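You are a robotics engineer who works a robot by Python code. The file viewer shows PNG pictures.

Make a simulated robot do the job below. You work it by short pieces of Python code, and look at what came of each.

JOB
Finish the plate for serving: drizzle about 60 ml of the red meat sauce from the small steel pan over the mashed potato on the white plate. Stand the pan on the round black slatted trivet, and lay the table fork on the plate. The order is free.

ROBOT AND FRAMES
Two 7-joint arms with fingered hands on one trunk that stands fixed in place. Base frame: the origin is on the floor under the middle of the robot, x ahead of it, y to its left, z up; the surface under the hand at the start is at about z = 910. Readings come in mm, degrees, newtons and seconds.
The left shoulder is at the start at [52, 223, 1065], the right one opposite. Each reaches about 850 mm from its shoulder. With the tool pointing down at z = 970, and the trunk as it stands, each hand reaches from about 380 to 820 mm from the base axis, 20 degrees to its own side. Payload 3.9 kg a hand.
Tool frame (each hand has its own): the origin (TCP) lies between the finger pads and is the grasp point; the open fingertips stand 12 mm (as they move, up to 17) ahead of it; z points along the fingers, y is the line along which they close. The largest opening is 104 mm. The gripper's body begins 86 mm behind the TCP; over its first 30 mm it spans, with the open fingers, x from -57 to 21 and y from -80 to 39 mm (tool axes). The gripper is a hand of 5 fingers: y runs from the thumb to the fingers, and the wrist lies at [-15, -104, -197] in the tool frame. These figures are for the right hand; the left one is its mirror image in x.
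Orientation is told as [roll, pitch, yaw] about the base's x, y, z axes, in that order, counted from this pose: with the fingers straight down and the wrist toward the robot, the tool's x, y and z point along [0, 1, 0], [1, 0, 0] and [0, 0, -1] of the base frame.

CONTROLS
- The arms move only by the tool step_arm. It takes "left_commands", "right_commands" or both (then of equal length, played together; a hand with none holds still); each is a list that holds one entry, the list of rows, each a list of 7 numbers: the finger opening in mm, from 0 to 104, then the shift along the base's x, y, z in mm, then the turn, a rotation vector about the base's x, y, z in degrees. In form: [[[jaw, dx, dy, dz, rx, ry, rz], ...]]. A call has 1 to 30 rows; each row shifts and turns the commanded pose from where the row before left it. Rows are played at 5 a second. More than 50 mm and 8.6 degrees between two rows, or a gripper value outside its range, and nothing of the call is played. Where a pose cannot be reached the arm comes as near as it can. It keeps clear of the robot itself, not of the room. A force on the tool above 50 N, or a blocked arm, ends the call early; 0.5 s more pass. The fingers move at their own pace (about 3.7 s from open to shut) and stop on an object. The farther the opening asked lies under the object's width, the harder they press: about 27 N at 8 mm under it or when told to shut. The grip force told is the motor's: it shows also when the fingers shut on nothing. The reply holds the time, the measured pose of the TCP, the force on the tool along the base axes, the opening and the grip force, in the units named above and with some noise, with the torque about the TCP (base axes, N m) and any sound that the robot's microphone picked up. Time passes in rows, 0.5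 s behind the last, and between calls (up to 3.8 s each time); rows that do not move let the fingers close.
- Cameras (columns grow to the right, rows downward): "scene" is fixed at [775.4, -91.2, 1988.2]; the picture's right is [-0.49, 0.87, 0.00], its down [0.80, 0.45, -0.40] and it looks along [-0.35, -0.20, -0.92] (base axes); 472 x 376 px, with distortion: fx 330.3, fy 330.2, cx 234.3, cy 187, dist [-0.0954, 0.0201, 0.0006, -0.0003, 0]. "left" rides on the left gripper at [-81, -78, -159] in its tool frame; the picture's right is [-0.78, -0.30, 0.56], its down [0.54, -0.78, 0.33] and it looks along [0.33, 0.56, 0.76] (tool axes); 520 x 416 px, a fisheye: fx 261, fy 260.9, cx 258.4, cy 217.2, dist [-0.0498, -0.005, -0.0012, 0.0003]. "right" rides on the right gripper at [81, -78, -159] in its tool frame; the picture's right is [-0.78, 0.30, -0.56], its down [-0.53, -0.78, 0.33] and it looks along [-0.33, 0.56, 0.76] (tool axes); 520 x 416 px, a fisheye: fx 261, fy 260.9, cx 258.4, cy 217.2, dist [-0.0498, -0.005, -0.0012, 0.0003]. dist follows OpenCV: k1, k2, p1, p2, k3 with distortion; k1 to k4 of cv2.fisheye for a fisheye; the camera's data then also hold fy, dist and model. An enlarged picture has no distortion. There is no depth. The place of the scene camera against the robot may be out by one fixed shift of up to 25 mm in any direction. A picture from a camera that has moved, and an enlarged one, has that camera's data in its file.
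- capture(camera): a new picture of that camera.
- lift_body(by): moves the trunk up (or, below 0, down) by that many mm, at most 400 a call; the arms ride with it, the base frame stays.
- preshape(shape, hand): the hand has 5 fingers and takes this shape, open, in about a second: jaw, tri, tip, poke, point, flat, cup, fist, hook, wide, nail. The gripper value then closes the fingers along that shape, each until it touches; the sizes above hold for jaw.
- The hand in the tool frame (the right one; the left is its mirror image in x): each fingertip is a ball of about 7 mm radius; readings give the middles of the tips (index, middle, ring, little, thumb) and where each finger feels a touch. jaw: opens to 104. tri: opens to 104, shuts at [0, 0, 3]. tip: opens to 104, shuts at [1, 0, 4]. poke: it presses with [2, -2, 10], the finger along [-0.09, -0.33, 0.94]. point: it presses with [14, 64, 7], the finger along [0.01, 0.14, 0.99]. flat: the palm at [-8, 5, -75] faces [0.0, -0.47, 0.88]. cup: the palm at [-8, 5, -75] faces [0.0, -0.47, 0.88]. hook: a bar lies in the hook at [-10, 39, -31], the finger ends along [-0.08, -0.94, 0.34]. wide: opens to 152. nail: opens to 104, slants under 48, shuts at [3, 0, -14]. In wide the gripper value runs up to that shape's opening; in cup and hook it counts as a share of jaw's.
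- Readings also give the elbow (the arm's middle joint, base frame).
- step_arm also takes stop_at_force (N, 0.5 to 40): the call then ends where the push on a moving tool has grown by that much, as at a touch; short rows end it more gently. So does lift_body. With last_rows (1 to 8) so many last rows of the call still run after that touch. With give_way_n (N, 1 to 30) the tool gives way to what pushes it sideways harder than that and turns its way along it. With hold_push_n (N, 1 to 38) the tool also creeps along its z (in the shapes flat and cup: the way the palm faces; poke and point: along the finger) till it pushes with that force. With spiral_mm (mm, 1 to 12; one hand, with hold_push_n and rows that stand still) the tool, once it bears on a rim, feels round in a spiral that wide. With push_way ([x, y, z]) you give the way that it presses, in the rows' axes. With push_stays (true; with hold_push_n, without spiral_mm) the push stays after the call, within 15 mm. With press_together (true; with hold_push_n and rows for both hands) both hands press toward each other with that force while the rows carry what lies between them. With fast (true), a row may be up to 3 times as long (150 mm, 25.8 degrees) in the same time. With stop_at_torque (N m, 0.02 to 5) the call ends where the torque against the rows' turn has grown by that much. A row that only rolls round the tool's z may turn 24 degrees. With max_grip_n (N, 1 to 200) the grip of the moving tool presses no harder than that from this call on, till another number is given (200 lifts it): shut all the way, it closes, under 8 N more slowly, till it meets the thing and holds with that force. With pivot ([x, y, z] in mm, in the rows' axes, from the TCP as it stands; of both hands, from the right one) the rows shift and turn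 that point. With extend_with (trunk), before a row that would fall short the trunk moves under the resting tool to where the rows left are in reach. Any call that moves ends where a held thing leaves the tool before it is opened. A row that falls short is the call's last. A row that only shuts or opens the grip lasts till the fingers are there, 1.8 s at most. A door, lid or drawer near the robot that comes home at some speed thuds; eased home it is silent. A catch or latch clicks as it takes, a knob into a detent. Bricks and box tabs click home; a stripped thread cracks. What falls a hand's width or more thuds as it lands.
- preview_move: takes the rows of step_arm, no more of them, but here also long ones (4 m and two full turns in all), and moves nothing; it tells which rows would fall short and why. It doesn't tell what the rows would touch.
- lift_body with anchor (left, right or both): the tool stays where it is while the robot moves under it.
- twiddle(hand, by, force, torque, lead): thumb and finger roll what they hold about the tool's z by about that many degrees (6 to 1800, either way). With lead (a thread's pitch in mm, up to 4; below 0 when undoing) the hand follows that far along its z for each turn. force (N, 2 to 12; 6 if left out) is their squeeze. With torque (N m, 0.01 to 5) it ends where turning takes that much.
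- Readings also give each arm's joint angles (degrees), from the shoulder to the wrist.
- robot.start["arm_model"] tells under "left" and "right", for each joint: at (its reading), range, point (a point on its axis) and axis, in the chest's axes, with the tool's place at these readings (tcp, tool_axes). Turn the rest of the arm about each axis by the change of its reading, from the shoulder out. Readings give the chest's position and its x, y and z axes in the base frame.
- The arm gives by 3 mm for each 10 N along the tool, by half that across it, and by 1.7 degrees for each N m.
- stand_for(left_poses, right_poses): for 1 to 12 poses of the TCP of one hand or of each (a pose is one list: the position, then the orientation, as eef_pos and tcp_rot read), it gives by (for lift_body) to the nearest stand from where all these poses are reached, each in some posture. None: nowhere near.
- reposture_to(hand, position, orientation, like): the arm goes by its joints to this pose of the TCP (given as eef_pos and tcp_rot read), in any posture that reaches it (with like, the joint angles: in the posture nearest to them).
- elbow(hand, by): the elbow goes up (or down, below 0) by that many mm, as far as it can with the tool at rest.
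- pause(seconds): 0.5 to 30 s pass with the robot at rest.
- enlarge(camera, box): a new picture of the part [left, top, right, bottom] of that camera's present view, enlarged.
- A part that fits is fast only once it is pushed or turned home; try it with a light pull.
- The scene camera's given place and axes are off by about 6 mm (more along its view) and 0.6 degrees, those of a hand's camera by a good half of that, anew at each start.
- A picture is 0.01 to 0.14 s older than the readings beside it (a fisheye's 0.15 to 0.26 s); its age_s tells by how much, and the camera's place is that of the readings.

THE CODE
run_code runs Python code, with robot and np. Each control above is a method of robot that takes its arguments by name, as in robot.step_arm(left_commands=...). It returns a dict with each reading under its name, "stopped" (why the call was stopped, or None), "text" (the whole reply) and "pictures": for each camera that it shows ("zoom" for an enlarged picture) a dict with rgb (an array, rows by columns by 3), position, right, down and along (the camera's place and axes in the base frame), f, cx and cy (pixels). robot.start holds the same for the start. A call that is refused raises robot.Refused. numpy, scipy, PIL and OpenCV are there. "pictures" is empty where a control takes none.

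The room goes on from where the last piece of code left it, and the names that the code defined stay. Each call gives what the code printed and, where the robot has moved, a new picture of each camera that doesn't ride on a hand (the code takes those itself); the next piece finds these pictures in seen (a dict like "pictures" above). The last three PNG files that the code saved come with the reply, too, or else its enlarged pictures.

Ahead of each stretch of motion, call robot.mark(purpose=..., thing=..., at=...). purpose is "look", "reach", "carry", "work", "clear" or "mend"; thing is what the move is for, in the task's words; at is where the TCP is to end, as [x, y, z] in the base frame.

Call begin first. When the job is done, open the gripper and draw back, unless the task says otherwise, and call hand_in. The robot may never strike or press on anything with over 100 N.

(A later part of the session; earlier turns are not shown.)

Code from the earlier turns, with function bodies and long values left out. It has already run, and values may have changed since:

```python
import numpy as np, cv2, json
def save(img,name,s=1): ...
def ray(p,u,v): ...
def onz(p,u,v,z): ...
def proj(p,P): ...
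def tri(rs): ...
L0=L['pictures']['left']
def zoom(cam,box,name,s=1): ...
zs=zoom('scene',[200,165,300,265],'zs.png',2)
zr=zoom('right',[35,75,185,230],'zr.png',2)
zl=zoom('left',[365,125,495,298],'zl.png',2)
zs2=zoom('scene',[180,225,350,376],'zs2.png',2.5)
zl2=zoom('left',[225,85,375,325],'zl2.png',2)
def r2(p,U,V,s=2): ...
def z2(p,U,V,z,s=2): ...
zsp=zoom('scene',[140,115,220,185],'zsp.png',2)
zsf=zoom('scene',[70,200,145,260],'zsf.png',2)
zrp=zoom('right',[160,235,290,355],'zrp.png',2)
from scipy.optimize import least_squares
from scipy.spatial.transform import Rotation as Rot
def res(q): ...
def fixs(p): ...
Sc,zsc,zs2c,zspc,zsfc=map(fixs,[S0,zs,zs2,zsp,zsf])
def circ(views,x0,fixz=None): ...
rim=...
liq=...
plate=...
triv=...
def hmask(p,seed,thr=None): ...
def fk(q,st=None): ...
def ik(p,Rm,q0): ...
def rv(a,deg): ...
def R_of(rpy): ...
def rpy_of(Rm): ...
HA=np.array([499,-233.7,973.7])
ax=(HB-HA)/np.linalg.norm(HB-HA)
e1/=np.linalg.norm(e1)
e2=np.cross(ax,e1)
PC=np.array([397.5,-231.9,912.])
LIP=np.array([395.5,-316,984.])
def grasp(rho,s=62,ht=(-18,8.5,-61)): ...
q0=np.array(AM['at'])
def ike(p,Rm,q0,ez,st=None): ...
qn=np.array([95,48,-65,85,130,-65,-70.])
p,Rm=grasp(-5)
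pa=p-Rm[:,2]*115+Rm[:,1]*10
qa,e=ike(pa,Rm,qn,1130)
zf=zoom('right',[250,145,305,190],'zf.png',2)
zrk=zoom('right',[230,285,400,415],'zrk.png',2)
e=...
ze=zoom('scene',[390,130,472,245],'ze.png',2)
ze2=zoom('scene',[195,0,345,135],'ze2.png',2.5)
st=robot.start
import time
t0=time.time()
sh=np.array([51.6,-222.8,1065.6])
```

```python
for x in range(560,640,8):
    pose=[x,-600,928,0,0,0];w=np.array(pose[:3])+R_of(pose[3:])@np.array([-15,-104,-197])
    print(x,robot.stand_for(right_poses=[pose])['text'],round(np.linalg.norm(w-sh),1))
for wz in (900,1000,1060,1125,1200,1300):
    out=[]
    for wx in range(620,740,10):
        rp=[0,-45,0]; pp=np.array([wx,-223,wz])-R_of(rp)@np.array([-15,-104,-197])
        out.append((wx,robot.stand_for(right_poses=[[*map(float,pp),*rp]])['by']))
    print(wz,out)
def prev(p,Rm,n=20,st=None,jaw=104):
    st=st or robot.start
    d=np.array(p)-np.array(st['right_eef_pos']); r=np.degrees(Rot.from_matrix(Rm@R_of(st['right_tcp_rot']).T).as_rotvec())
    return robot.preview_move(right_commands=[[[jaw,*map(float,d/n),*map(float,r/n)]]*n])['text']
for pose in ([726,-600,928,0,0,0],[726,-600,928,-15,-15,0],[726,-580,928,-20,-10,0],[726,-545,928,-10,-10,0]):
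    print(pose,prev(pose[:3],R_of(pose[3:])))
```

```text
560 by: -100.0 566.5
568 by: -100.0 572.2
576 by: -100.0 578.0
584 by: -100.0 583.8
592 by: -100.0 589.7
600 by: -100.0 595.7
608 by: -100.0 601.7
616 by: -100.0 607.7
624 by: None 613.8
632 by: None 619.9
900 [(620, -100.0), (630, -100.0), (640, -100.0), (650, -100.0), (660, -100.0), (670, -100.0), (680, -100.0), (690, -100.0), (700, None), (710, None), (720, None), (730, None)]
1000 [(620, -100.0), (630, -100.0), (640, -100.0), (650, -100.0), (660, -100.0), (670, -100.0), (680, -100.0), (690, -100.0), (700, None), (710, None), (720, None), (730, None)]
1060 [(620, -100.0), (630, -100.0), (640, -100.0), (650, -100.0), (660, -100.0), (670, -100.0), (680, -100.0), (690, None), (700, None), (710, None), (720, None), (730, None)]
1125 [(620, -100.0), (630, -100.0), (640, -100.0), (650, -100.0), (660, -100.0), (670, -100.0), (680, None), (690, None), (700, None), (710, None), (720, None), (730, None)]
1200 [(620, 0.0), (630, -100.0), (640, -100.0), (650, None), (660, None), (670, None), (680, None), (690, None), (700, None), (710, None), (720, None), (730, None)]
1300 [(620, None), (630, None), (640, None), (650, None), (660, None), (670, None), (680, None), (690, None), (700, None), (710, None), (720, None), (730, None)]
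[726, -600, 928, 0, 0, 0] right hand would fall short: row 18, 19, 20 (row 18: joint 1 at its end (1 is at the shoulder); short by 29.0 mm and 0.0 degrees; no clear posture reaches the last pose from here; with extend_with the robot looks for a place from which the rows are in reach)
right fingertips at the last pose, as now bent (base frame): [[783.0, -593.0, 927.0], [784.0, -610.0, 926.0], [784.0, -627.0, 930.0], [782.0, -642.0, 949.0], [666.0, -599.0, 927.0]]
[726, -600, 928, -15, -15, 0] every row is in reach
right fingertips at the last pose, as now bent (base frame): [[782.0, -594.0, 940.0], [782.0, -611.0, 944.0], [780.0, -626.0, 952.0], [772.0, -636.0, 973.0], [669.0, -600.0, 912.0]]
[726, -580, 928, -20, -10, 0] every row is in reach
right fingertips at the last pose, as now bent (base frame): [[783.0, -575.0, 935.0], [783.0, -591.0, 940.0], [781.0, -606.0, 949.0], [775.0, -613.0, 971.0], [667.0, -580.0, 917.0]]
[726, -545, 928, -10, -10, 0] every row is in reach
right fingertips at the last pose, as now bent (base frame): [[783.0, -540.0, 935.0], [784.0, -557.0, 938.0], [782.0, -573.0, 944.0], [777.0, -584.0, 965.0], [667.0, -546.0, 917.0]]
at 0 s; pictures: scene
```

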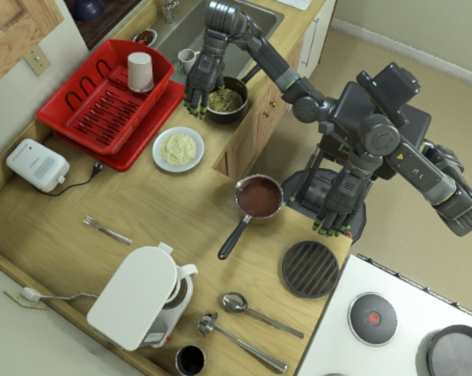

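```python
def show(o,keys=('time_s','stopped','right_eef_pos','right_tcp_rot','right_contact_force','right_ft_torque','right_gripper_width','right_gripper_force')):
    print('\n'.join(l for l in o['text'].split('\n') if not l.startswith('left')))
robot.mark(purpose='reach',thing='small steel pan',at=[float(v) for v in p])
st=robot.lift_body(by=50); print(st['text'])
st=robot.preshape(shape='hook',hand='right'); show(st)
zk=zoom('right',[130,110,430,380],'zk.png',2)
zk2=zoom('scene',[160,5,250,120],'zk2.png',2.5)
```

```text
time_s: 1.3
left_eef_pos: [434.1, -41.4, 1261.2]
left_tcp_rot: [0.2, -0.2, 0.0]
left_contact_force: [-0.1, -0.4, -0.4]
left_ft_torque: [-0.01, 0.02, 0.01]
left_gripper_width: 103.6
left_gripper_force: 0.1
left_shape: jaw
left_fingertips: [[-6.0, 58.8, 2.9], [10.9, 58.9, 4.3], [27.8, 59.3, 0.6], [43.2, 57.4, -19.5], [0.7, -58.4, 2.0]]
left_joint angles: [124.9, 4.1, -62.0, 78.7, 76.4, -115.1, 69.9]
left_elbow: [317.5, 230.4, 1291.5]
right_eef_pos: [301.7, -453.8, 1271.5]
right_tcp_rot: [-0.1, 0.0, 0.0]
right_contact_force: [-0.4, -0.4, 0.7]
right_ft_torque: [-0.02, -0.02, 0.01]
right_gripper_width: 104.1
right_gripper_force: 0.0
right_shape: jaw
right_fingertips: [[6.2, 57.8, 3.0], [-11.1, 59.0, 3.6], [-28.0, 58.8, 0.5], [-42.5, 56.7, -18.6], [0.2, -59.5, 1.7]]
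right_joint angles: [31.7, 115.2, 20.9, 95.2, 115.5, -96.6, 13.3]
right_elbow: [-14.1, -515.7, 1258.5]
trunk travel left (down, up): [-238.0, 154.0]
chest position: [-3.7, -3.8, 1122.3]
chest axes: [[0.9963, 0.0002, -0.0862], [0.0, 1.0, 0.0024], [0.0862, -0.0024, 0.9963]]
time_s: 2.9
right_eef_pos: [299.6, -452.7, 1272.2]
right_tcp_rot: [-0.1, -0.1, 0.0]
right_contact_force: [0.8, -0.6, 0.3]
right_ft_torque: [0.02, 0.0, -0.05]
right_gripper_width: 40.0
right_gripper_force: 0.1
right_shape: hook
right_fingertips: [[8.1, 36.1, -14.7], [-10.6, 40.1, -8.2], [-29.4, 33.5, -14.1], [-47.0, 24.5, -28.5], [48.8, 48.8, -42.6]]
right_joint angles: [31.8, 115.2, 20.9, 95.2, 115.5, -96.7, 13.3]
right_elbow: [-15.7, -518.0, 1259.9]
trunk travel left (down, up): [-238.0, 154.0]
chest position: [-5.2, -3.4, 1123.8]
chest axes: [[0.9963, 0.0002, -0.0856], [0.0, 1.0, 0.0022], [0.0856, -0.0022, 0.9963]]
zk.png (520, 520, 3) {'position': [220.8, -371.0, 1429.4], 'right': [0.296, -0.774, 0.56], 'down': [-0.776, -0.537, -0.332], 'along': [0.557, -0.336, -0.759], 'f': 307.0, 'cx': 205.5, 'cy': 195.0, 'age_s': 0.197}
zk2.png (376, 472, 3) {'position': [775.4, -91.2, 1988.2], 'right': [-0.489, 0.872, 0.0], 'down': [0.799, 0.447, -0.402], 'along': [-0.351, -0.196, -0.916], 'f': 1025.4, 'cx': 330.0, 'cy': 585.3, 'age_s': 0.068}
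at 3 s; pictures: scene, zk.png, zk2.png
```

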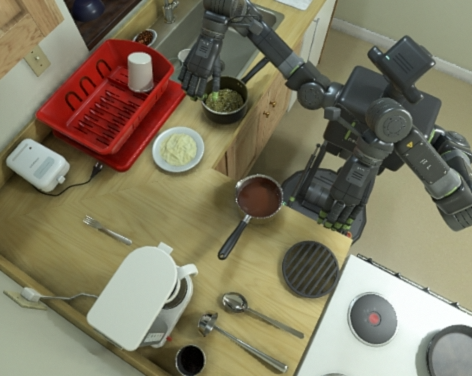

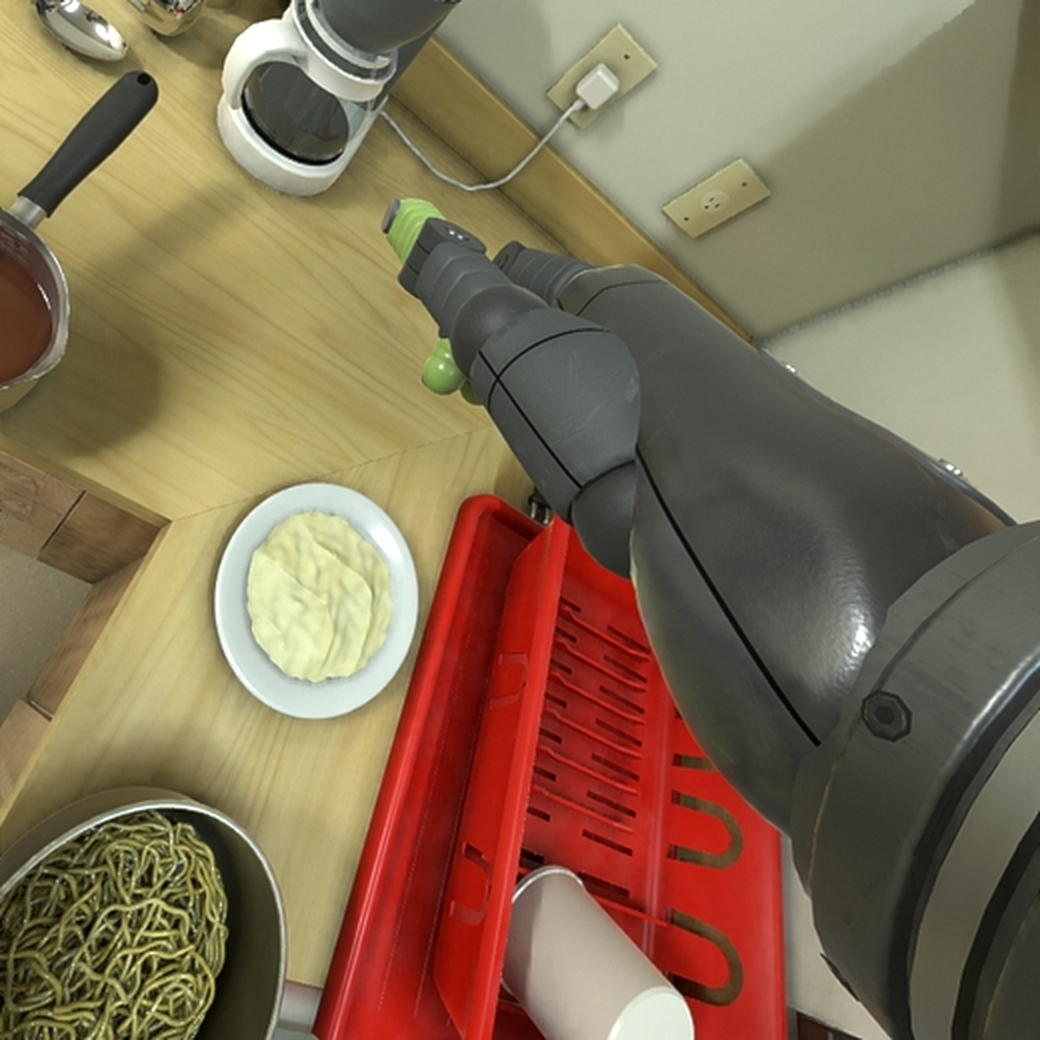

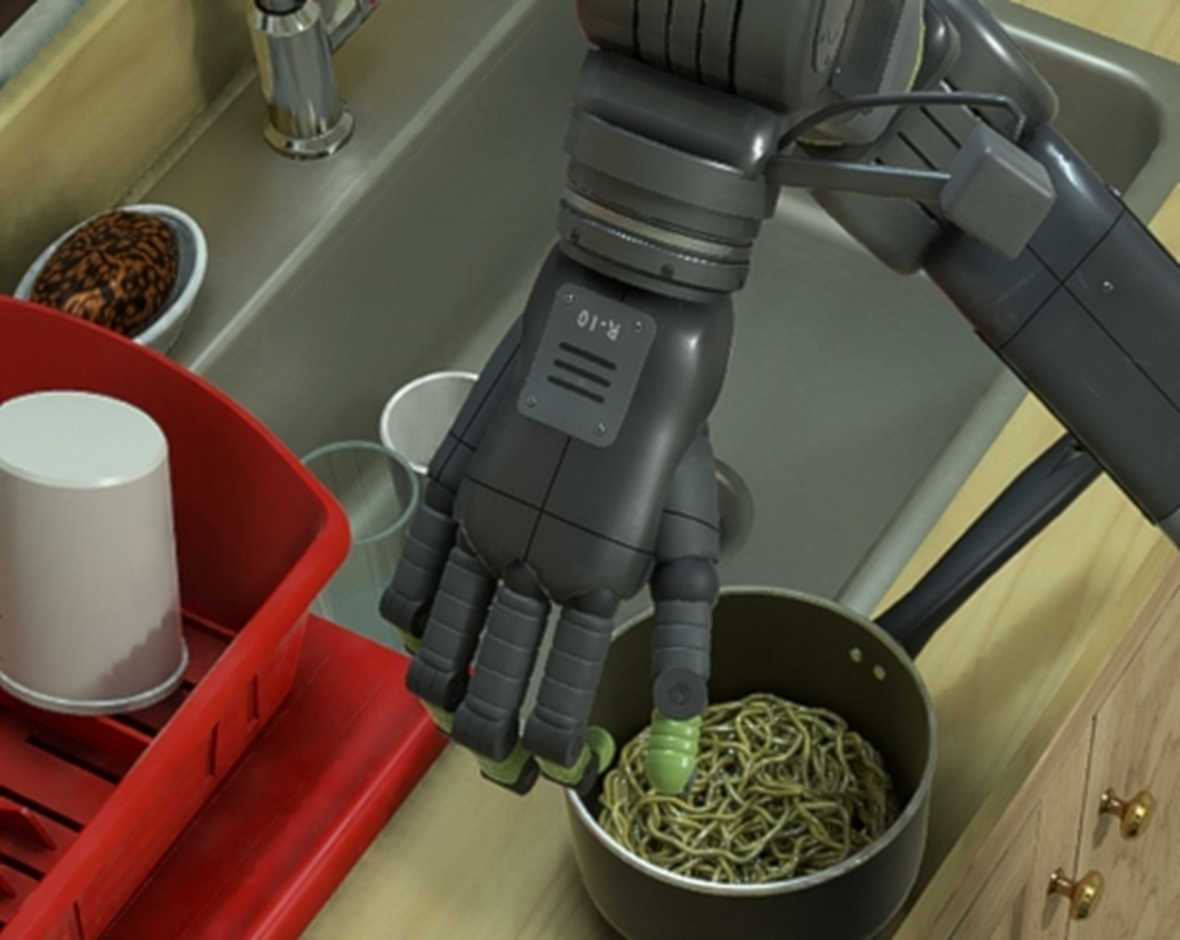

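```python
zk2c=fixs(zk2)
def pose(o): return np.array(o['right_eef_pos'],float),R_of(o['right_tcp_rot'])
T1,R1=pose(st)
un=np.array([[0,.88,.47],[0,-.47,.88]])
for n,a,b in [('thumbtip',(672,768),(412,222)),('thumbIP',(681,705),(440,258)),('thumbMCP',(686,572),(497,328)),('meta',(685,525),(545,395)),('cmc',(682,465),(630,510)),('itip',(596,750),(442,373)),('pip',(552,737),(520,270))]:
    X_,e=tri([r2(zk2c,*a,2.5),r2(zk,*b)]); t=R1.T@(X_-T1); print(n,t,np.round(e,1),'u,n',un@(t-[-8,5,-75]),'mm/px',round((X_-zk['position'])@zk['along']/zk['f']/2,3))
zrp2=zoom('right',[170,240,275,335],'zrp2.png',2)
```

```text
thumbtip [ 50.5  50.9 -44.5] [0.8 0.8] u,n [54.8  5.3] mm/px 0.274
thumbIP [ 44.   34.9 -54.5] [2. 2.] u,n [36.  4.] mm/px 0.251
thumbMCP [ 32.5   5.9 -76.7] [0.6 0.6] u,n [ 0.  -1.9] mm/px 0.203
meta [ 23.5  -6.8 -82.1] [1.3 1.3] u,n [-13.7  -0.7] mm/px 0.19
cmc [ 10.6 -24.3 -89.4] [4.7 4.7] u,n [-32.6   1.1] mm/px 0.172
itip [ 11.8  37.5 -15.7] [0.4 0.4] u,n [56.5 36.9] mm/px 0.319
pip [ 14.1  61.2 -47.9] [0.1 0.1] u,n [62.2 -2.5] mm/px 0.299
zrp2.png (520, 520, 3) {'position': [220.8, -371.0, 1429.4], 'right': [0.296, -0.774, 0.56], 'down': [-0.776, -0.537, -0.332], 'along': [0.557, -0.336, -0.759], 'f': 1136.5, 'cx': 440.8, 'cy': -84.0, 'age_s': 0.197}
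at 3 s; pictures: zrp2.png
```

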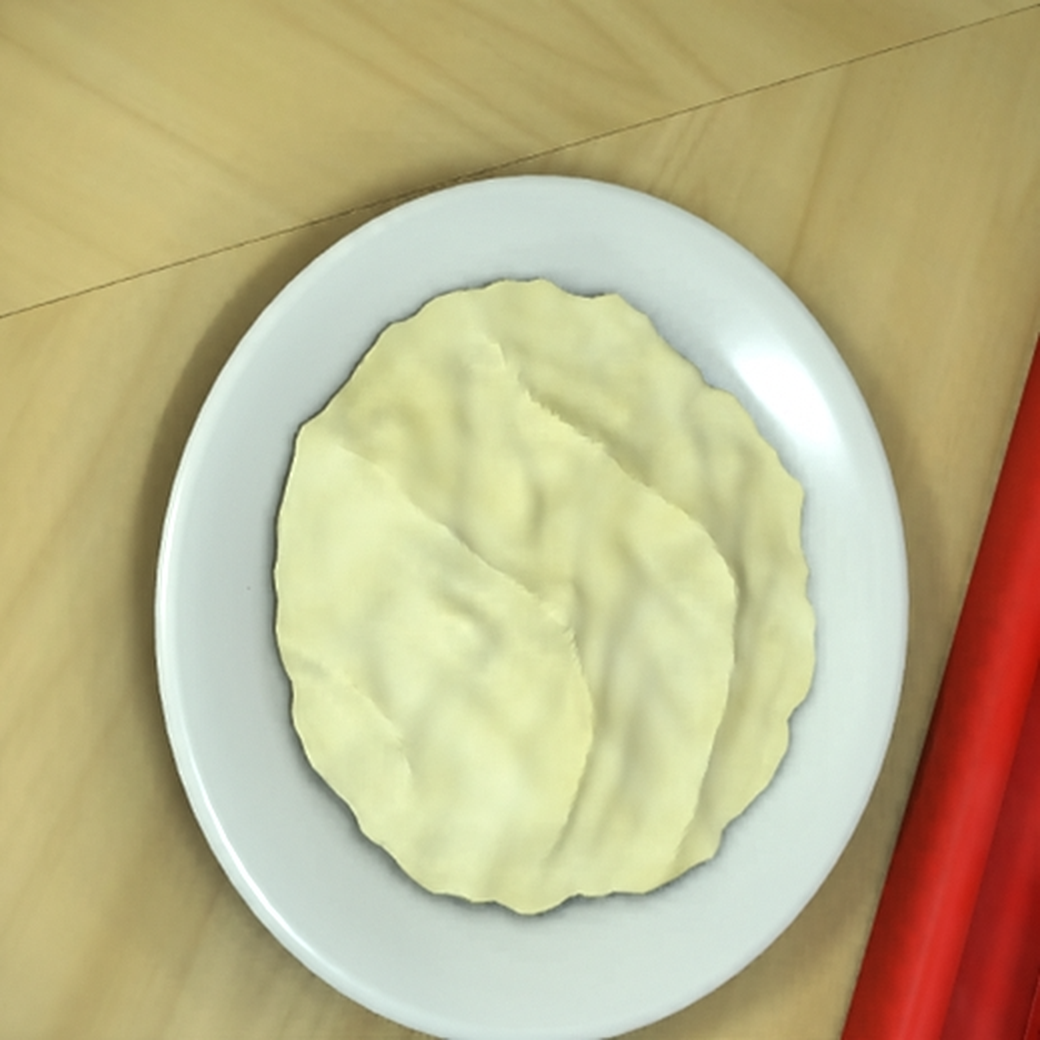

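```python
h1=np.array([8,6.5,-54.4]);h0=np.array([-47,2.2,-63.5]);ht=(h1-h0)/np.linalg.norm(h1-h0)
def grasp(rho,s=30):
    zt=np.array([0,0,1.])-ht*ht[2];zt/=np.linalg.norm(zt);yt=np.cross(zt,ht)
    Rm=rv(ax,rho)@np.array([-ax,e1,-e2]).T@np.array([ht,yt,zt])
    return HA+ax*s-Rm@h1,Rm
for rho in (0,-5,-10):
    ez=1120
    p,Rm=grasp(rho); q,e=ike(p,Rm,qn,ez,st); P=fk(q,st)[2]; print('rho',rho,p,rpy_of(Rm),q,round(e,1),'el',P[3],'wr',P[5],'cam',p+Rm@[81,-78,-159],'thumb',p+Rm@[49,49,-43],p+Rm@[44,35,-54])
    for yaw in (-20,-30,-40):
        M=rv([0,0,1],yaw)@rv([1,0,0],34); pp=np.array([357,-575,1025.])+M@(p-LIP)
        q2,e=ike(pp,M@Rm,q,ez,st);P=fk(q2,st)[2]; print('   pour',yaw,pp,q2,round(e,1),'el',P[3],'wr',P[5],'cam',pp+M@Rm@[81,-78,-159])
    for yaw in (-15,-30):
        M=rv([0,0,1],yaw); pp=np.array([511.5,12.4,932.])+M@(p-PC)
        q2,e=ike(pp,M@Rm,q,ez,st);P=fk(q2,st)[2]; print('   triv',yaw,pp,q2,round(e,1),'el',P[3],'wr',P[5])
p,Rm=grasp(-3); pa=p+np.array([-10,22,100])
qa,e=ike(pa,Rm,qn,1190,st);print(pa,qa,e)
qc=np.array(st['right_joint angles'])
for t in np.linspace(0,1,11):
    a,b,P=fk(qc+(qa-qc)*t,st); print(round(t,1),a,rpy_of(b),'el',P[3],'mid tip',a+b@np.array([-10,40,-8]))
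```

```text
rho 0 [ 541.6 -240.3  928.2] [-5.6  0.4 93.4] [ 94.5  49.2 -88.3  75.4 122.2 -73.5 -73.6] 0.0 el [ 263.4 -459.1 1120. ] wr [ 543.5 -343.3 1126.6] cam [ 450.3 -322.8 1079.1] thumb [ 485.8 -194.3  965.8] [ 490.5 -207.9  977.3]
   pour -20 [ 526.5 -536.7 1021. ] [  95.4   53.1  -82.1    7.3  151.4 -110.3 -104.2] 20.1 el [ 246.7 -474.3 1125.4] wr [ 442.9 -705.3 1129.5] cam [ 388.4 -649.  1100. ]
   pour -30 [ 530.5 -566.7 1021. ] [  95.4   55.7  -83.     7.3  153.  -103.8 -101.5] 15.9 el [ 235.  -483.8 1125.1] wr [ 420.5 -723.5 1128.8] cam [ 375.  -653.3 1100. ]
   pour -40 [ 529.4 -596.9 1021. ] [ 93.2  57.9 -61.6   7.3 134.1 -98.2 -97.8] 8.6 el [ 223.2 -492.6 1124.7] wr [ 397.7 -740.3 1128.2] cam [ 361.2 -655.2 1100. ]
   triv -15 [648.5 -33.  948.2] [ 94.2  12.7 -81.5  45.3 107.7 -67.  -51.9] 0.0 el [ 358.2 -276.9 1120. ] wr [ 623.7 -133.  1146.6]
   triv -30 [632.1 -67.  948.2] [ 94.3  24.  -83.7  65.1  97.4 -59.7 -26.8] 0.0 el [ 341.6 -339.4 1120. ] wr [ 582.2 -157.1 1146.6]
rho -5 [ 541.4 -245.1  928.8] [-5.3  5.3 92.2] [ 94.3  48.6 -86.5  76.9 116.  -75.3 -68.7] 0.0 el [ 265.9 -456.7 1120. ] wr [ 541.4 -331.1 1135.3] cam [ 448.5 -312.5 1086.2] thumb [ 486.7 -194.8  962.5] [ 491.1 -207.5  975.1]
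   pour -20 [ 524.7 -540.7 1018.9] [  96.9   52.6  -78.7    7.3  142.4 -109.7 -103.4] 16.7 el [ 248.2 -472.8 1132.4] wr [ 445.9 -702.3 1143. ] cam [ 388.3 -644.1 1111.7]
   pour -30 [ 528.1 -570.3 1018.9] [  96.8   55.2  -77.7    7.3  142.1 -103.3 -100.1] 12.9 el [ 236.7 -482.3 1132.1] wr [ 423.9 -720.5 1142.4] cam [ 375.8 -648.5 1111.7]
   pour -40 [ 526.4 -600.1 1018.9] [ 94.6  57.3 -54.7   7.4 121.4 -98.2 -95.9] 6.1 el [ 224.8 -491.2 1131.7] wr [ 401.5 -737.2 1142.1] cam [ 362.8 -650.6 1111.7]
   triv -15 [647.1 -37.6 948.8] [ 94.   10.3 -78.2  43.2 100.6 -71.7 -48.9] 0.0 el [ 360.1 -263.9 1120. ] wr [ 624.8 -120.6 1155.3]
   triv -30 [629.5 -71.  948.8] [ 94.2  21.6 -81.5  62.7  93.4 -65.8 -24.6] 0.0 el [ 346.1 -326.5 1120. ] wr [ 586.6 -145.4 1155.3]
rho -10 [ 541.  -249.8  929.9] [-5.1 10.1 90.9] [ 94.2  47.7 -84.9  78.2 110.2 -77.6 -64.1] 0.0 el [ 269.3 -453.3 1120. ] wr [ 539.6 -318.  1142.9] cam [ 447.1 -301.6 1092.5] thumb [ 487.5 -195.6  959.3] [ 491.7 -207.3  972.9]
   pour -20 [ 522.8 -544.8 1017.2] [  96.9   51.7  -58.1    7.4  117.7 -109.9 -102. ] 13.2 el [ 249.9 -470.9 1139.1] wr [ 449.5 -698.4 1156.1] cam [ 388.8 -638.4 1123. ]
   pour -30 [ 525.6 -574.  1017.2] [  95.7   53.7  -42.     7.5  103.2 -104.6  -97.8] 10.0 el [ 238.6 -480.4 1138.6] wr [ 428.  -716.5 1155.7] cam [ 377.3 -642.9 1123. ]
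   pour -40 [ 523.2 -603.3 1017.2] [  94.2   55.3  -21.7    8.    84.3 -100.   -93.7] 3.9 el [ 227.  -489.3 1137.2] wr [ 406.1 -733.2 1155.5] cam [ 365.2 -645.4 1123. ]
   triv -15 [645.5 -42.  949.9] [ 93.8   7.6 -74.7  40.5  93.4 -76.6 -46.8] 0.0 el [ 361.6 -248.5 1120. ] wr [ 626.5 -107.6 1162.9]
   triv -30 [626.8 -74.8 949.9] [ 94.   18.9 -79.4  59.8  89.7 -71.8 -23.1] 0.0 el [ 350.5 -312.  1120. ] wr [ 591.5 -133.2 1162.9]
[ 531.5 -221.2 1028.5] [112.3  46.5 -98.   77.  128.4 -77.5 -65.6] 2.5598706138994247e-05
0.0 [ 298.7 -450.9 1274.7] [-0.4  0.   0. ] el [ -15.2 -517.6 1259.5] mid tip [ 338.8 -460.8 1282.7]
0.1 [ 309.6 -476.5 1233.6] [ 5.6 -0.1  5.9] el [ -10.4 -534.2 1219.1] mid tip [ 350.4 -483.1 1240.7]
0.2 [ 329.5 -485.4 1190.2] [10.5 -1.5 13.3] el [   5.  -545.4 1181.5] mid tip [ 370.8 -487.2 1197.3]
0.3 [ 357.  -477.4 1149.1] [14.1 -3.8 21.8] el [  29.8 -551.1 1149.3] mid tip [ 398.  -473.5 1157. ]
0.4 [ 389.  -454.  1113.5] [15.7 -6.5 31.2] el [  62.1 -551.2 1125. ] mid tip [ 428.7 -443.9 1123. ]
0.5 [ 422.  -418.4 1085.2] [15.4 -9.  41.3] el [  99.5 -545.7 1110.4] mid tip [ 458.9 -401.7 1096.4]
0.6 [ 452.6 -374.7 1064.1] [ 13.1 -10.5  52.1] el [ 139.  -534.9 1106.4] mid tip [ 485.2 -351.6 1076.9]
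0.7 [ 478.5 -328.  1049.2] [  9.2 -10.5  63.2] el [ 177.8 -519.2 1113.3] mid tip [ 505.7 -298.9 1062.6]
0.8 [ 499.4 -283.5 1038.7] [ 4.4 -8.2 74. ] el [ 213.2 -499.2 1130.4] mid tip [ 520.2 -249.4 1051.6]
0.9 [ 516.3 -246.5 1031.7] [-0.7 -3.6 84. ] el [ 242.5 -475.4 1156.6] mid tip [ 530.2 -208.4 1042.3]
1.0 [ 531.5 -221.2 1028.5] [-5.4  3.3 92.7] el [ 263.8 -448.4 1190. ] mid tip [ 538.8 -180.4 1035.1]
at 3 s; pictures: none, as the robot has not moved
```

```python
pg,Rg=grasp(-8); pa=pg+np.array([-4,22,105])
qa,e=ike(pa,Rg,qn,1195,st)
F=lambda v:[float(x) for x in v]
robot.mark(purpose='reach',thing='small steel pan',at=F(pg))
st=robot.reposture_to(hand='right',position=F(pa),orientation=F(rpy_of(Rg)),like=F(qa)); show(st); print(pa,rpy_of(Rg),qa)
def cap(c,name,s=2):
    z=robot.capture(camera=c)['pictures'][c]; save(z['rgb'],name,s); return z
r1=cap('right','r.png'); l1=cap('left','l.png')
```

```text
time_s: 7.5
right_eef_pos: [538.0, -224.4, 1034.8]
right_tcp_rot: [-5.1, 7.9, 91.5]
right_contact_force: [-0.8, -0.1, 0.3]
right_ft_torque: [0.01, 0.03, 0.0]
right_gripper_width: 40.0
right_gripper_force: 0.0
right_shape: hook
right_fingertips: [[8.3, 34.2, -16.0], [-10.6, 36.8, -9.8], [-28.0, 32.2, -14.6], [-46.6, 20.9, -30.4], [48.9, 48.2, -41.5]]
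right_joint angles: [111.6, 44.9, -92.7, 76.2, 121.9, -82.3, -60.8]
right_elbow: [272.1, -441.2, 1182.7]
trunk travel left (down, up): [-238.0, 154.0]
chest position: [-1.8, -1.5, 1117.4]
chest axes: [[0.9958, 0.0001, -0.0919], [0.0, 1.0, 0.0014], [0.0919, -0.0014, 0.9958]]
[ 537.2 -225.9 1034.5] [-5.1  8.2 91.4] [112.8  44.4 -96.8  75.5 123.8 -80.5 -62.4]
at 8 s; pictures: scene, r.png, l.png
```

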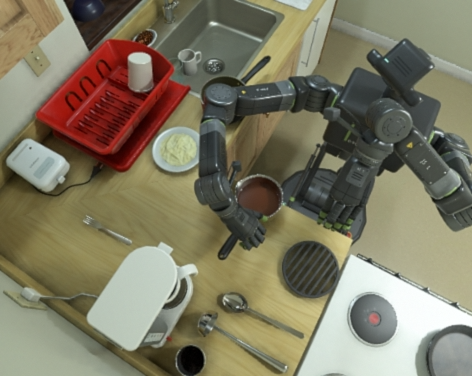

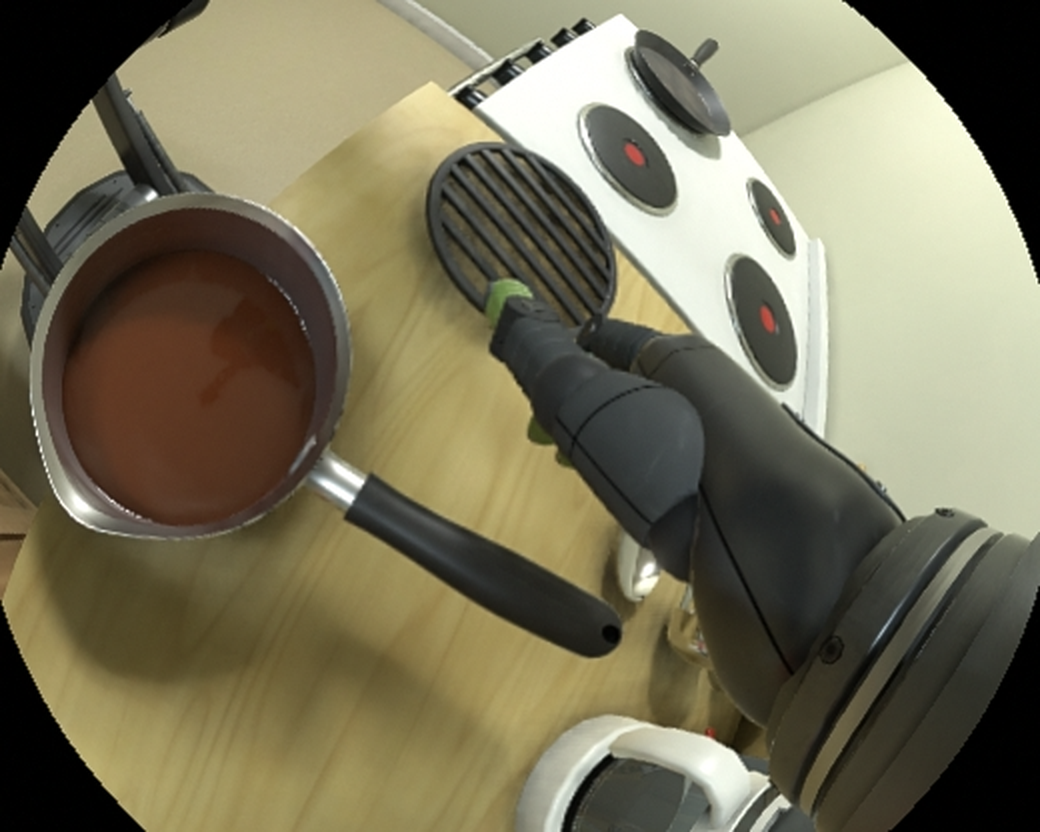

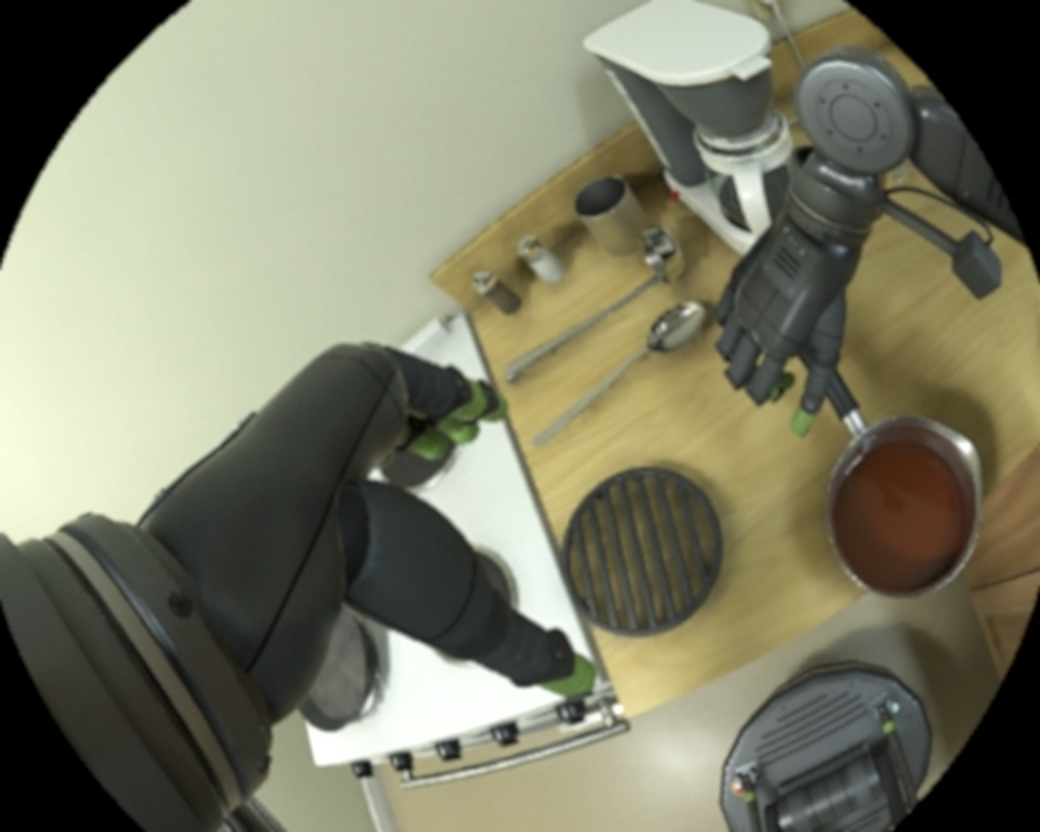

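```python
zq=zoom('right',[28,95,185,272],'zq.png',2)
def circle(c,r,n=72,Rm=np.eye(3)):
    t=np.linspace(0,2*np.pi,n,endpoint=False); return np.array(c)+(Rm@np.stack([r*np.cos(t),r*np.sin(t),0*t])).T
def overlay(p,sets,name,s=2):
    im=cv2.resize(p['rgb'],None,fx=s,fy=s,interpolation=cv2.INTER_CUBIC).copy()
    cols=[(0,255,0),(0,255,255),(255,0,255),(255,255,0),(0,100,255)]
    for i,P in enumerate(sets):
        for u,v in (proj(p,P)+.5)*s-.5:
            if abs(u)<5000 and abs(v)<5000: cv2.circle(im,(int(round(u)),int(round(v))),1,cols[i%5],-1)
    save(im,name)
sets=[circle([397.7,-231.7,986.6],75.6),circle([397.4,-232.2,942.1],69.7),np.array([HA+ax*s for s in range(0,140,5)]+[[626,-235.8,1017.3]]),circle([511.5,12.4,929.9],88)]
overlay(r1,sets,'o1.png',2.5);overlay(zq,sets,'o2.png')
b0=robot.pause(seconds=3); show(b0)
```

```text
zq.png (520, 520, 3) {'position': [443.2, -284.2, 1193.9], 'right': [0.714, 0.396, 0.578], 'down': [0.582, -0.795, -0.174], 'along': [0.39, 0.46, -0.797], 'f': 395.1, 'cx': 635.2, 'cy': 363.6, 'age_s': 0.193}
time_s: 10.6
right_eef_pos: [538.0, -224.6, 1034.8]
right_tcp_rot: [-5.1, 7.9, 91.5]
right_contact_force: [0.7, -0.7, 0.8]
right_mean force: [-0.03, -0.15, 0.03]
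right_ft_torque: [0.02, -0.02, 0.0]
right_gripper_width: 40.0
right_gripper_force: 0.1
right_shape: hook
right_fingertips: [[8.3, 34.2, -16.0], [-10.6, 36.8, -9.8], [-28.0, 32.2, -14.6], [-46.6, 20.9, -30.4], [48.9, 48.2, -41.5]]
right_joint angles: [111.6, 44.9, -92.7, 76.2, 121.9, -82.3, -60.8]
right_elbow: [272.1, -441.2, 1182.7]
trunk travel left (down, up): [-238.0, 154.0]
chest position: [-1.7, -1.6, 1117.4]
chest axes: [[0.9958, 0.0001, -0.092], [0.0, 1.0, 0.0015], [0.092, -0.0015, 0.9958]]
at 11 s; pictures: scene, zq.png, o1.png, o2.png
```

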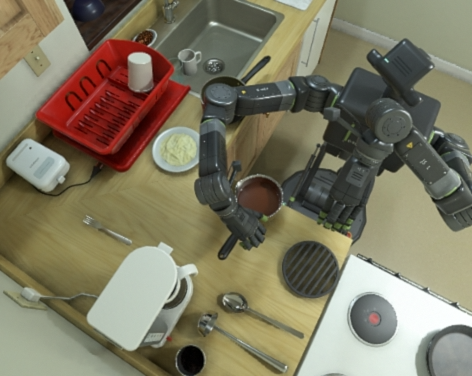

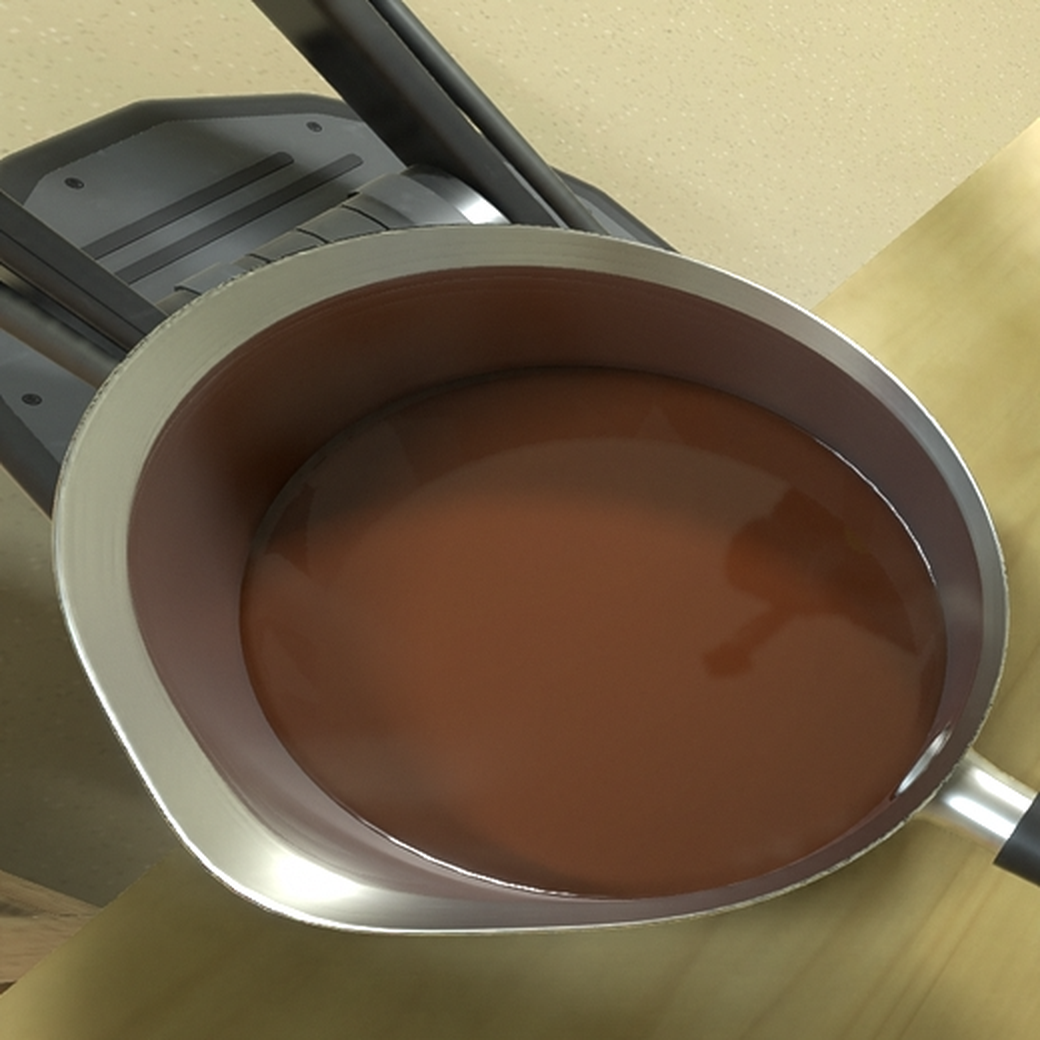

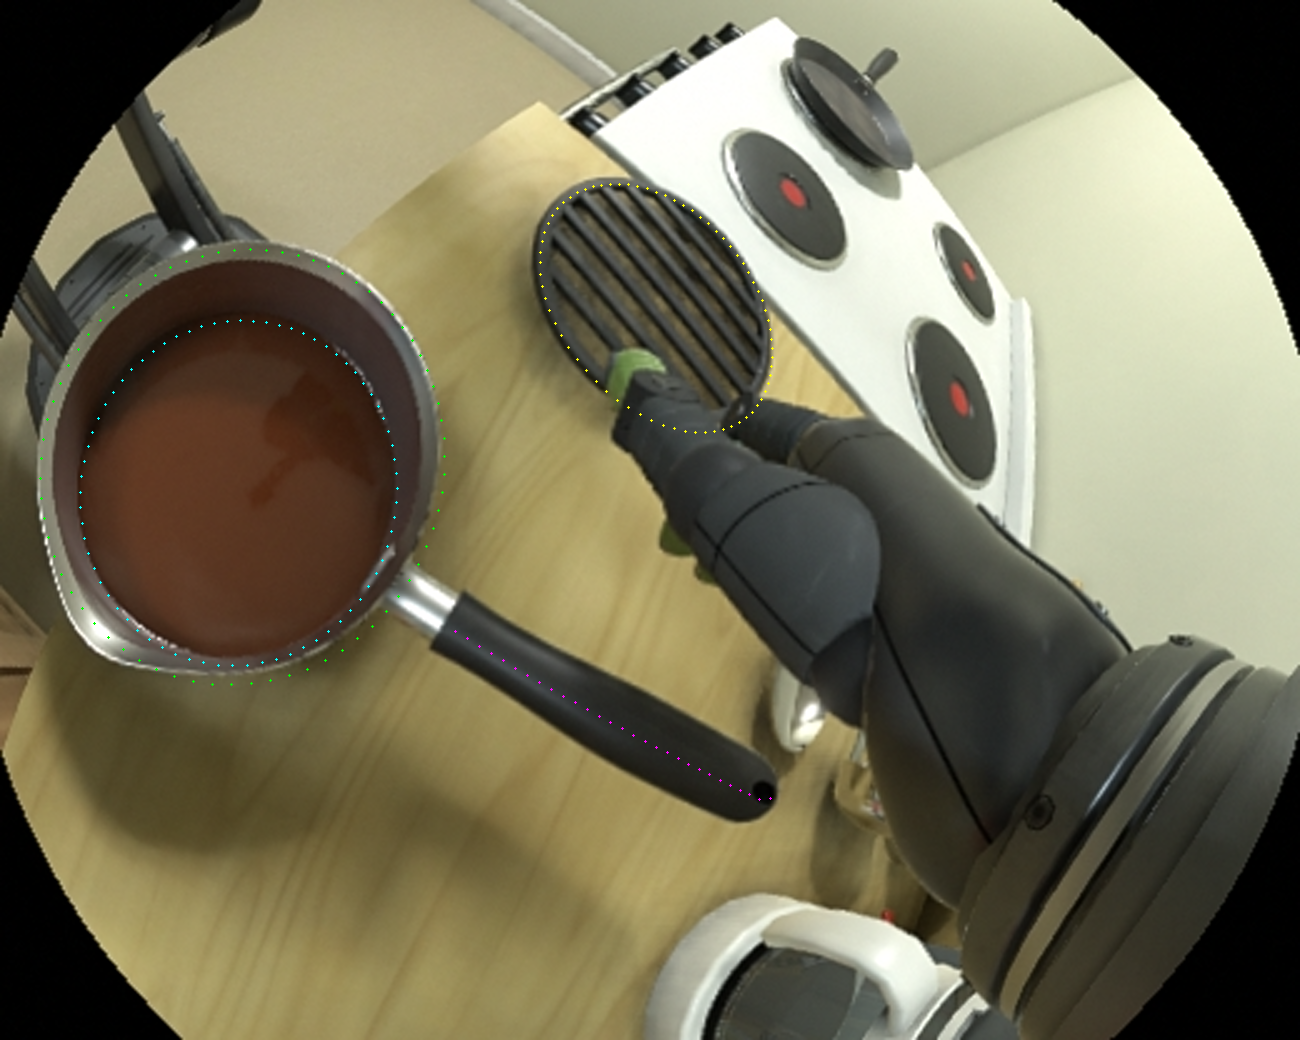

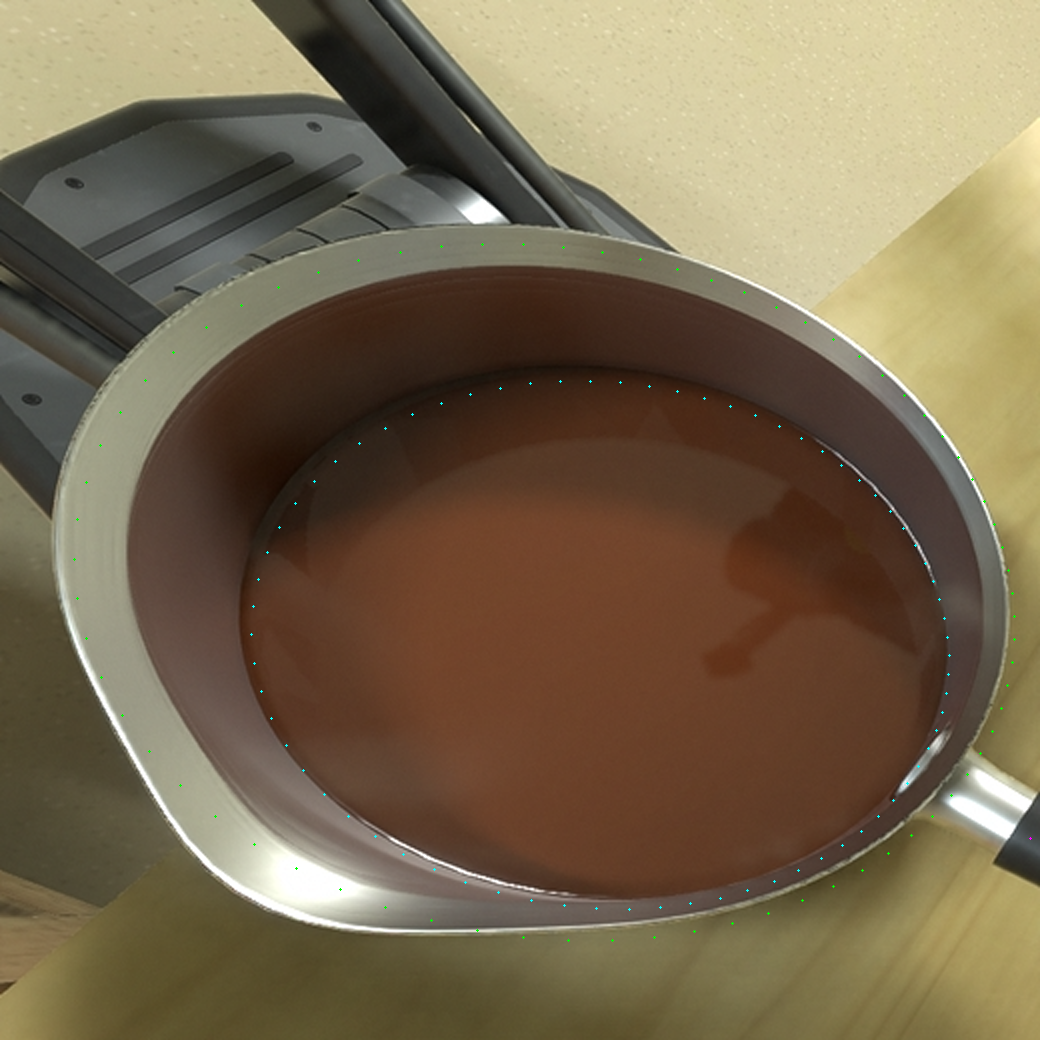

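```python
def adj(p,q):
    p=dict(p);C=np.array([p['right'],p['down'],p['along']],float).T
    p['position']=np.array(p['position'],float)+C@q[:3]
    C=C@Rot.from_rotvec(np.radians(q[3:])).as_matrix()
    p['right'],p['down'],p['along']=C.T; return p
circs={'rim':[('S',zs,2,rim[0][2]),('L',zl,2,rim[1][2]),('R',zr,2,rim[2][2]),('R',zq,2,[(53,530),(100,390),(190,304),(330,243),(490,224),(670,250),(810,311),(920,408),(985,510),(1008,620),(985,720),(920,812),(830,873)])],
'liq':[('S',zs,2,liq[0][2]),('L',zl,2,liq[1][2]),('R',zr,2,liq[2][2]),('R',zq,2,[(240,610),(270,505),(400,402),(560,366),(700,385),(820,440),(900,515),(946,640),(900,790),(770,877),(620,899),(500,880),(380,830),(285,745)])],
'plate':[('S',zsp,2,plate[0][2]),('R',zrp,2,plate[1][2]),('R',zrp2,2,[(155,600),(200,410),(330,245),(535,175),(700,220),(840,370),(908,620),(860,840),(740,985),(300,930),(195,790)])],
'triv':[('S',zs2,2.5,triv[0][2]),('L',zl2,2,triv[1][2]),('R',zr,2,triv[2][2]),('R',r1,2.5,[(533,250),(555,196),(610,178),(680,198),(740,252),(769,330)])]}
pnts={'hole':[('S',zs,2,(259,678)),('L',zl,2,(88,201)),('R',zr,2,(946,435)),('R',r1,2.5,(764,792)),('R',zk,2,(143,79))],
'spoon_end':[('S',zs2,2.5,(822,682)),('L',zl2,2,(319,578)),('R',zr,2,(477,122))],
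'spoon_tip':[('S',zs2,2.5,(327,436)),('L',zl2,2,(660,283)),('R',zr,2,(918,413))],
'corner':[('S',zsp,2,(807,571)),('R',zrp,2,(171,243)),('R',zk,2,(171,520))],
'forkend':[('S',zsf,2,(776,538)),('R',zf,2,(300,410)),('L',L0,2,(892,152))],
}
def unpack(x): return dict(S=x[0:6],L=x[6:12],R=x[12:18]),x[18:34].reshape(4,4),x[34:].reshape(-1,3)
def resb(x):
    Q,Cs,Ps=unpack(x); r=[]
    for c,vs in zip(Cs,circs.values()):
        for k,p_,s,uv in vs:
            pp=adj(p_,Q[k]); w=1/np.sqrt(len(uv)/3)
            r+= [w*(np.linalg.norm(z2(pp,U,V,c[2],s)[:2]-c[:2])-c[3]) for U,V in uv]
    for P,vs in zip(Ps,pnts.values()):
        for k,p_,s,uv in vs:
            o,d=r2(adj(p_,Q[k]),*uv,s); r+=list(np.cross(P-o,d))
    r+=list(Q['S'][:3]/14)+list(Q['S'][3:]/.45)
    for k in 'LR': r+=list(Q[k][:3]/2.5)+list(Q[k][3:]/.25)
    r.append((Ps[3][2]-910)/3)
    return np.array(r)
x0=np.concatenate([np.zeros(18),[397,-232,987,75,397,-232,942,70,357,-581,936,94,511,12,930,88],[626,-236,1017,698,81,916,720,-182,932,357,-441,911,720,-529,916]])
sb=least_squares(resb,x0);Q,Cs,Ps=unpack(sb.x)
with np.printoptions(precision=2): print(Q,Cs,Ps,np.sqrt((sb.fun**2).mean()),np.abs(sb.fun).max())
zhd=zoom('right',[150,215,320,340],'zhd.png',2)
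```

```text
{'S': array([-10.44,   7.28,  19.15,   0.02,  -0.39,   0.03]), 'L': array([ 1.98,  0.79, -1.83, -0.17, -0.16, -0.09]), 'R': array([-0.03,  1.1 , -0.11, -0.3 , -0.21,  0.14])} [[ 394.76 -232.29  987.53   75.41]
 [ 394.9  -232.41  940.99   70.26]
 [ 353.18 -583.58  932.16   94.92]
 [ 509.11   13.52  927.68   89.02]] [[ 624.47 -236.62 1014.77]
 [ 700.07   84.66  910.22]
 [ 720.92 -182.88  927.46]
 [ 353.84 -443.75  910.92]
 [ 721.28 -529.11  913.68]] 0.46747019228551917 2.071342827644242
zhd.png (520, 520, 3) {'position': [443.2, -284.4, 1193.9], 'right': [0.714, 0.396, 0.578], 'down': [0.581, -0.795, -0.174], 'along': [0.39, 0.46, -0.798], 'f': 684.6, 'cx': 338.1, 'cy': 71.3, 'age_s': 0.204}
at 11 s; pictures: zhd.png
```

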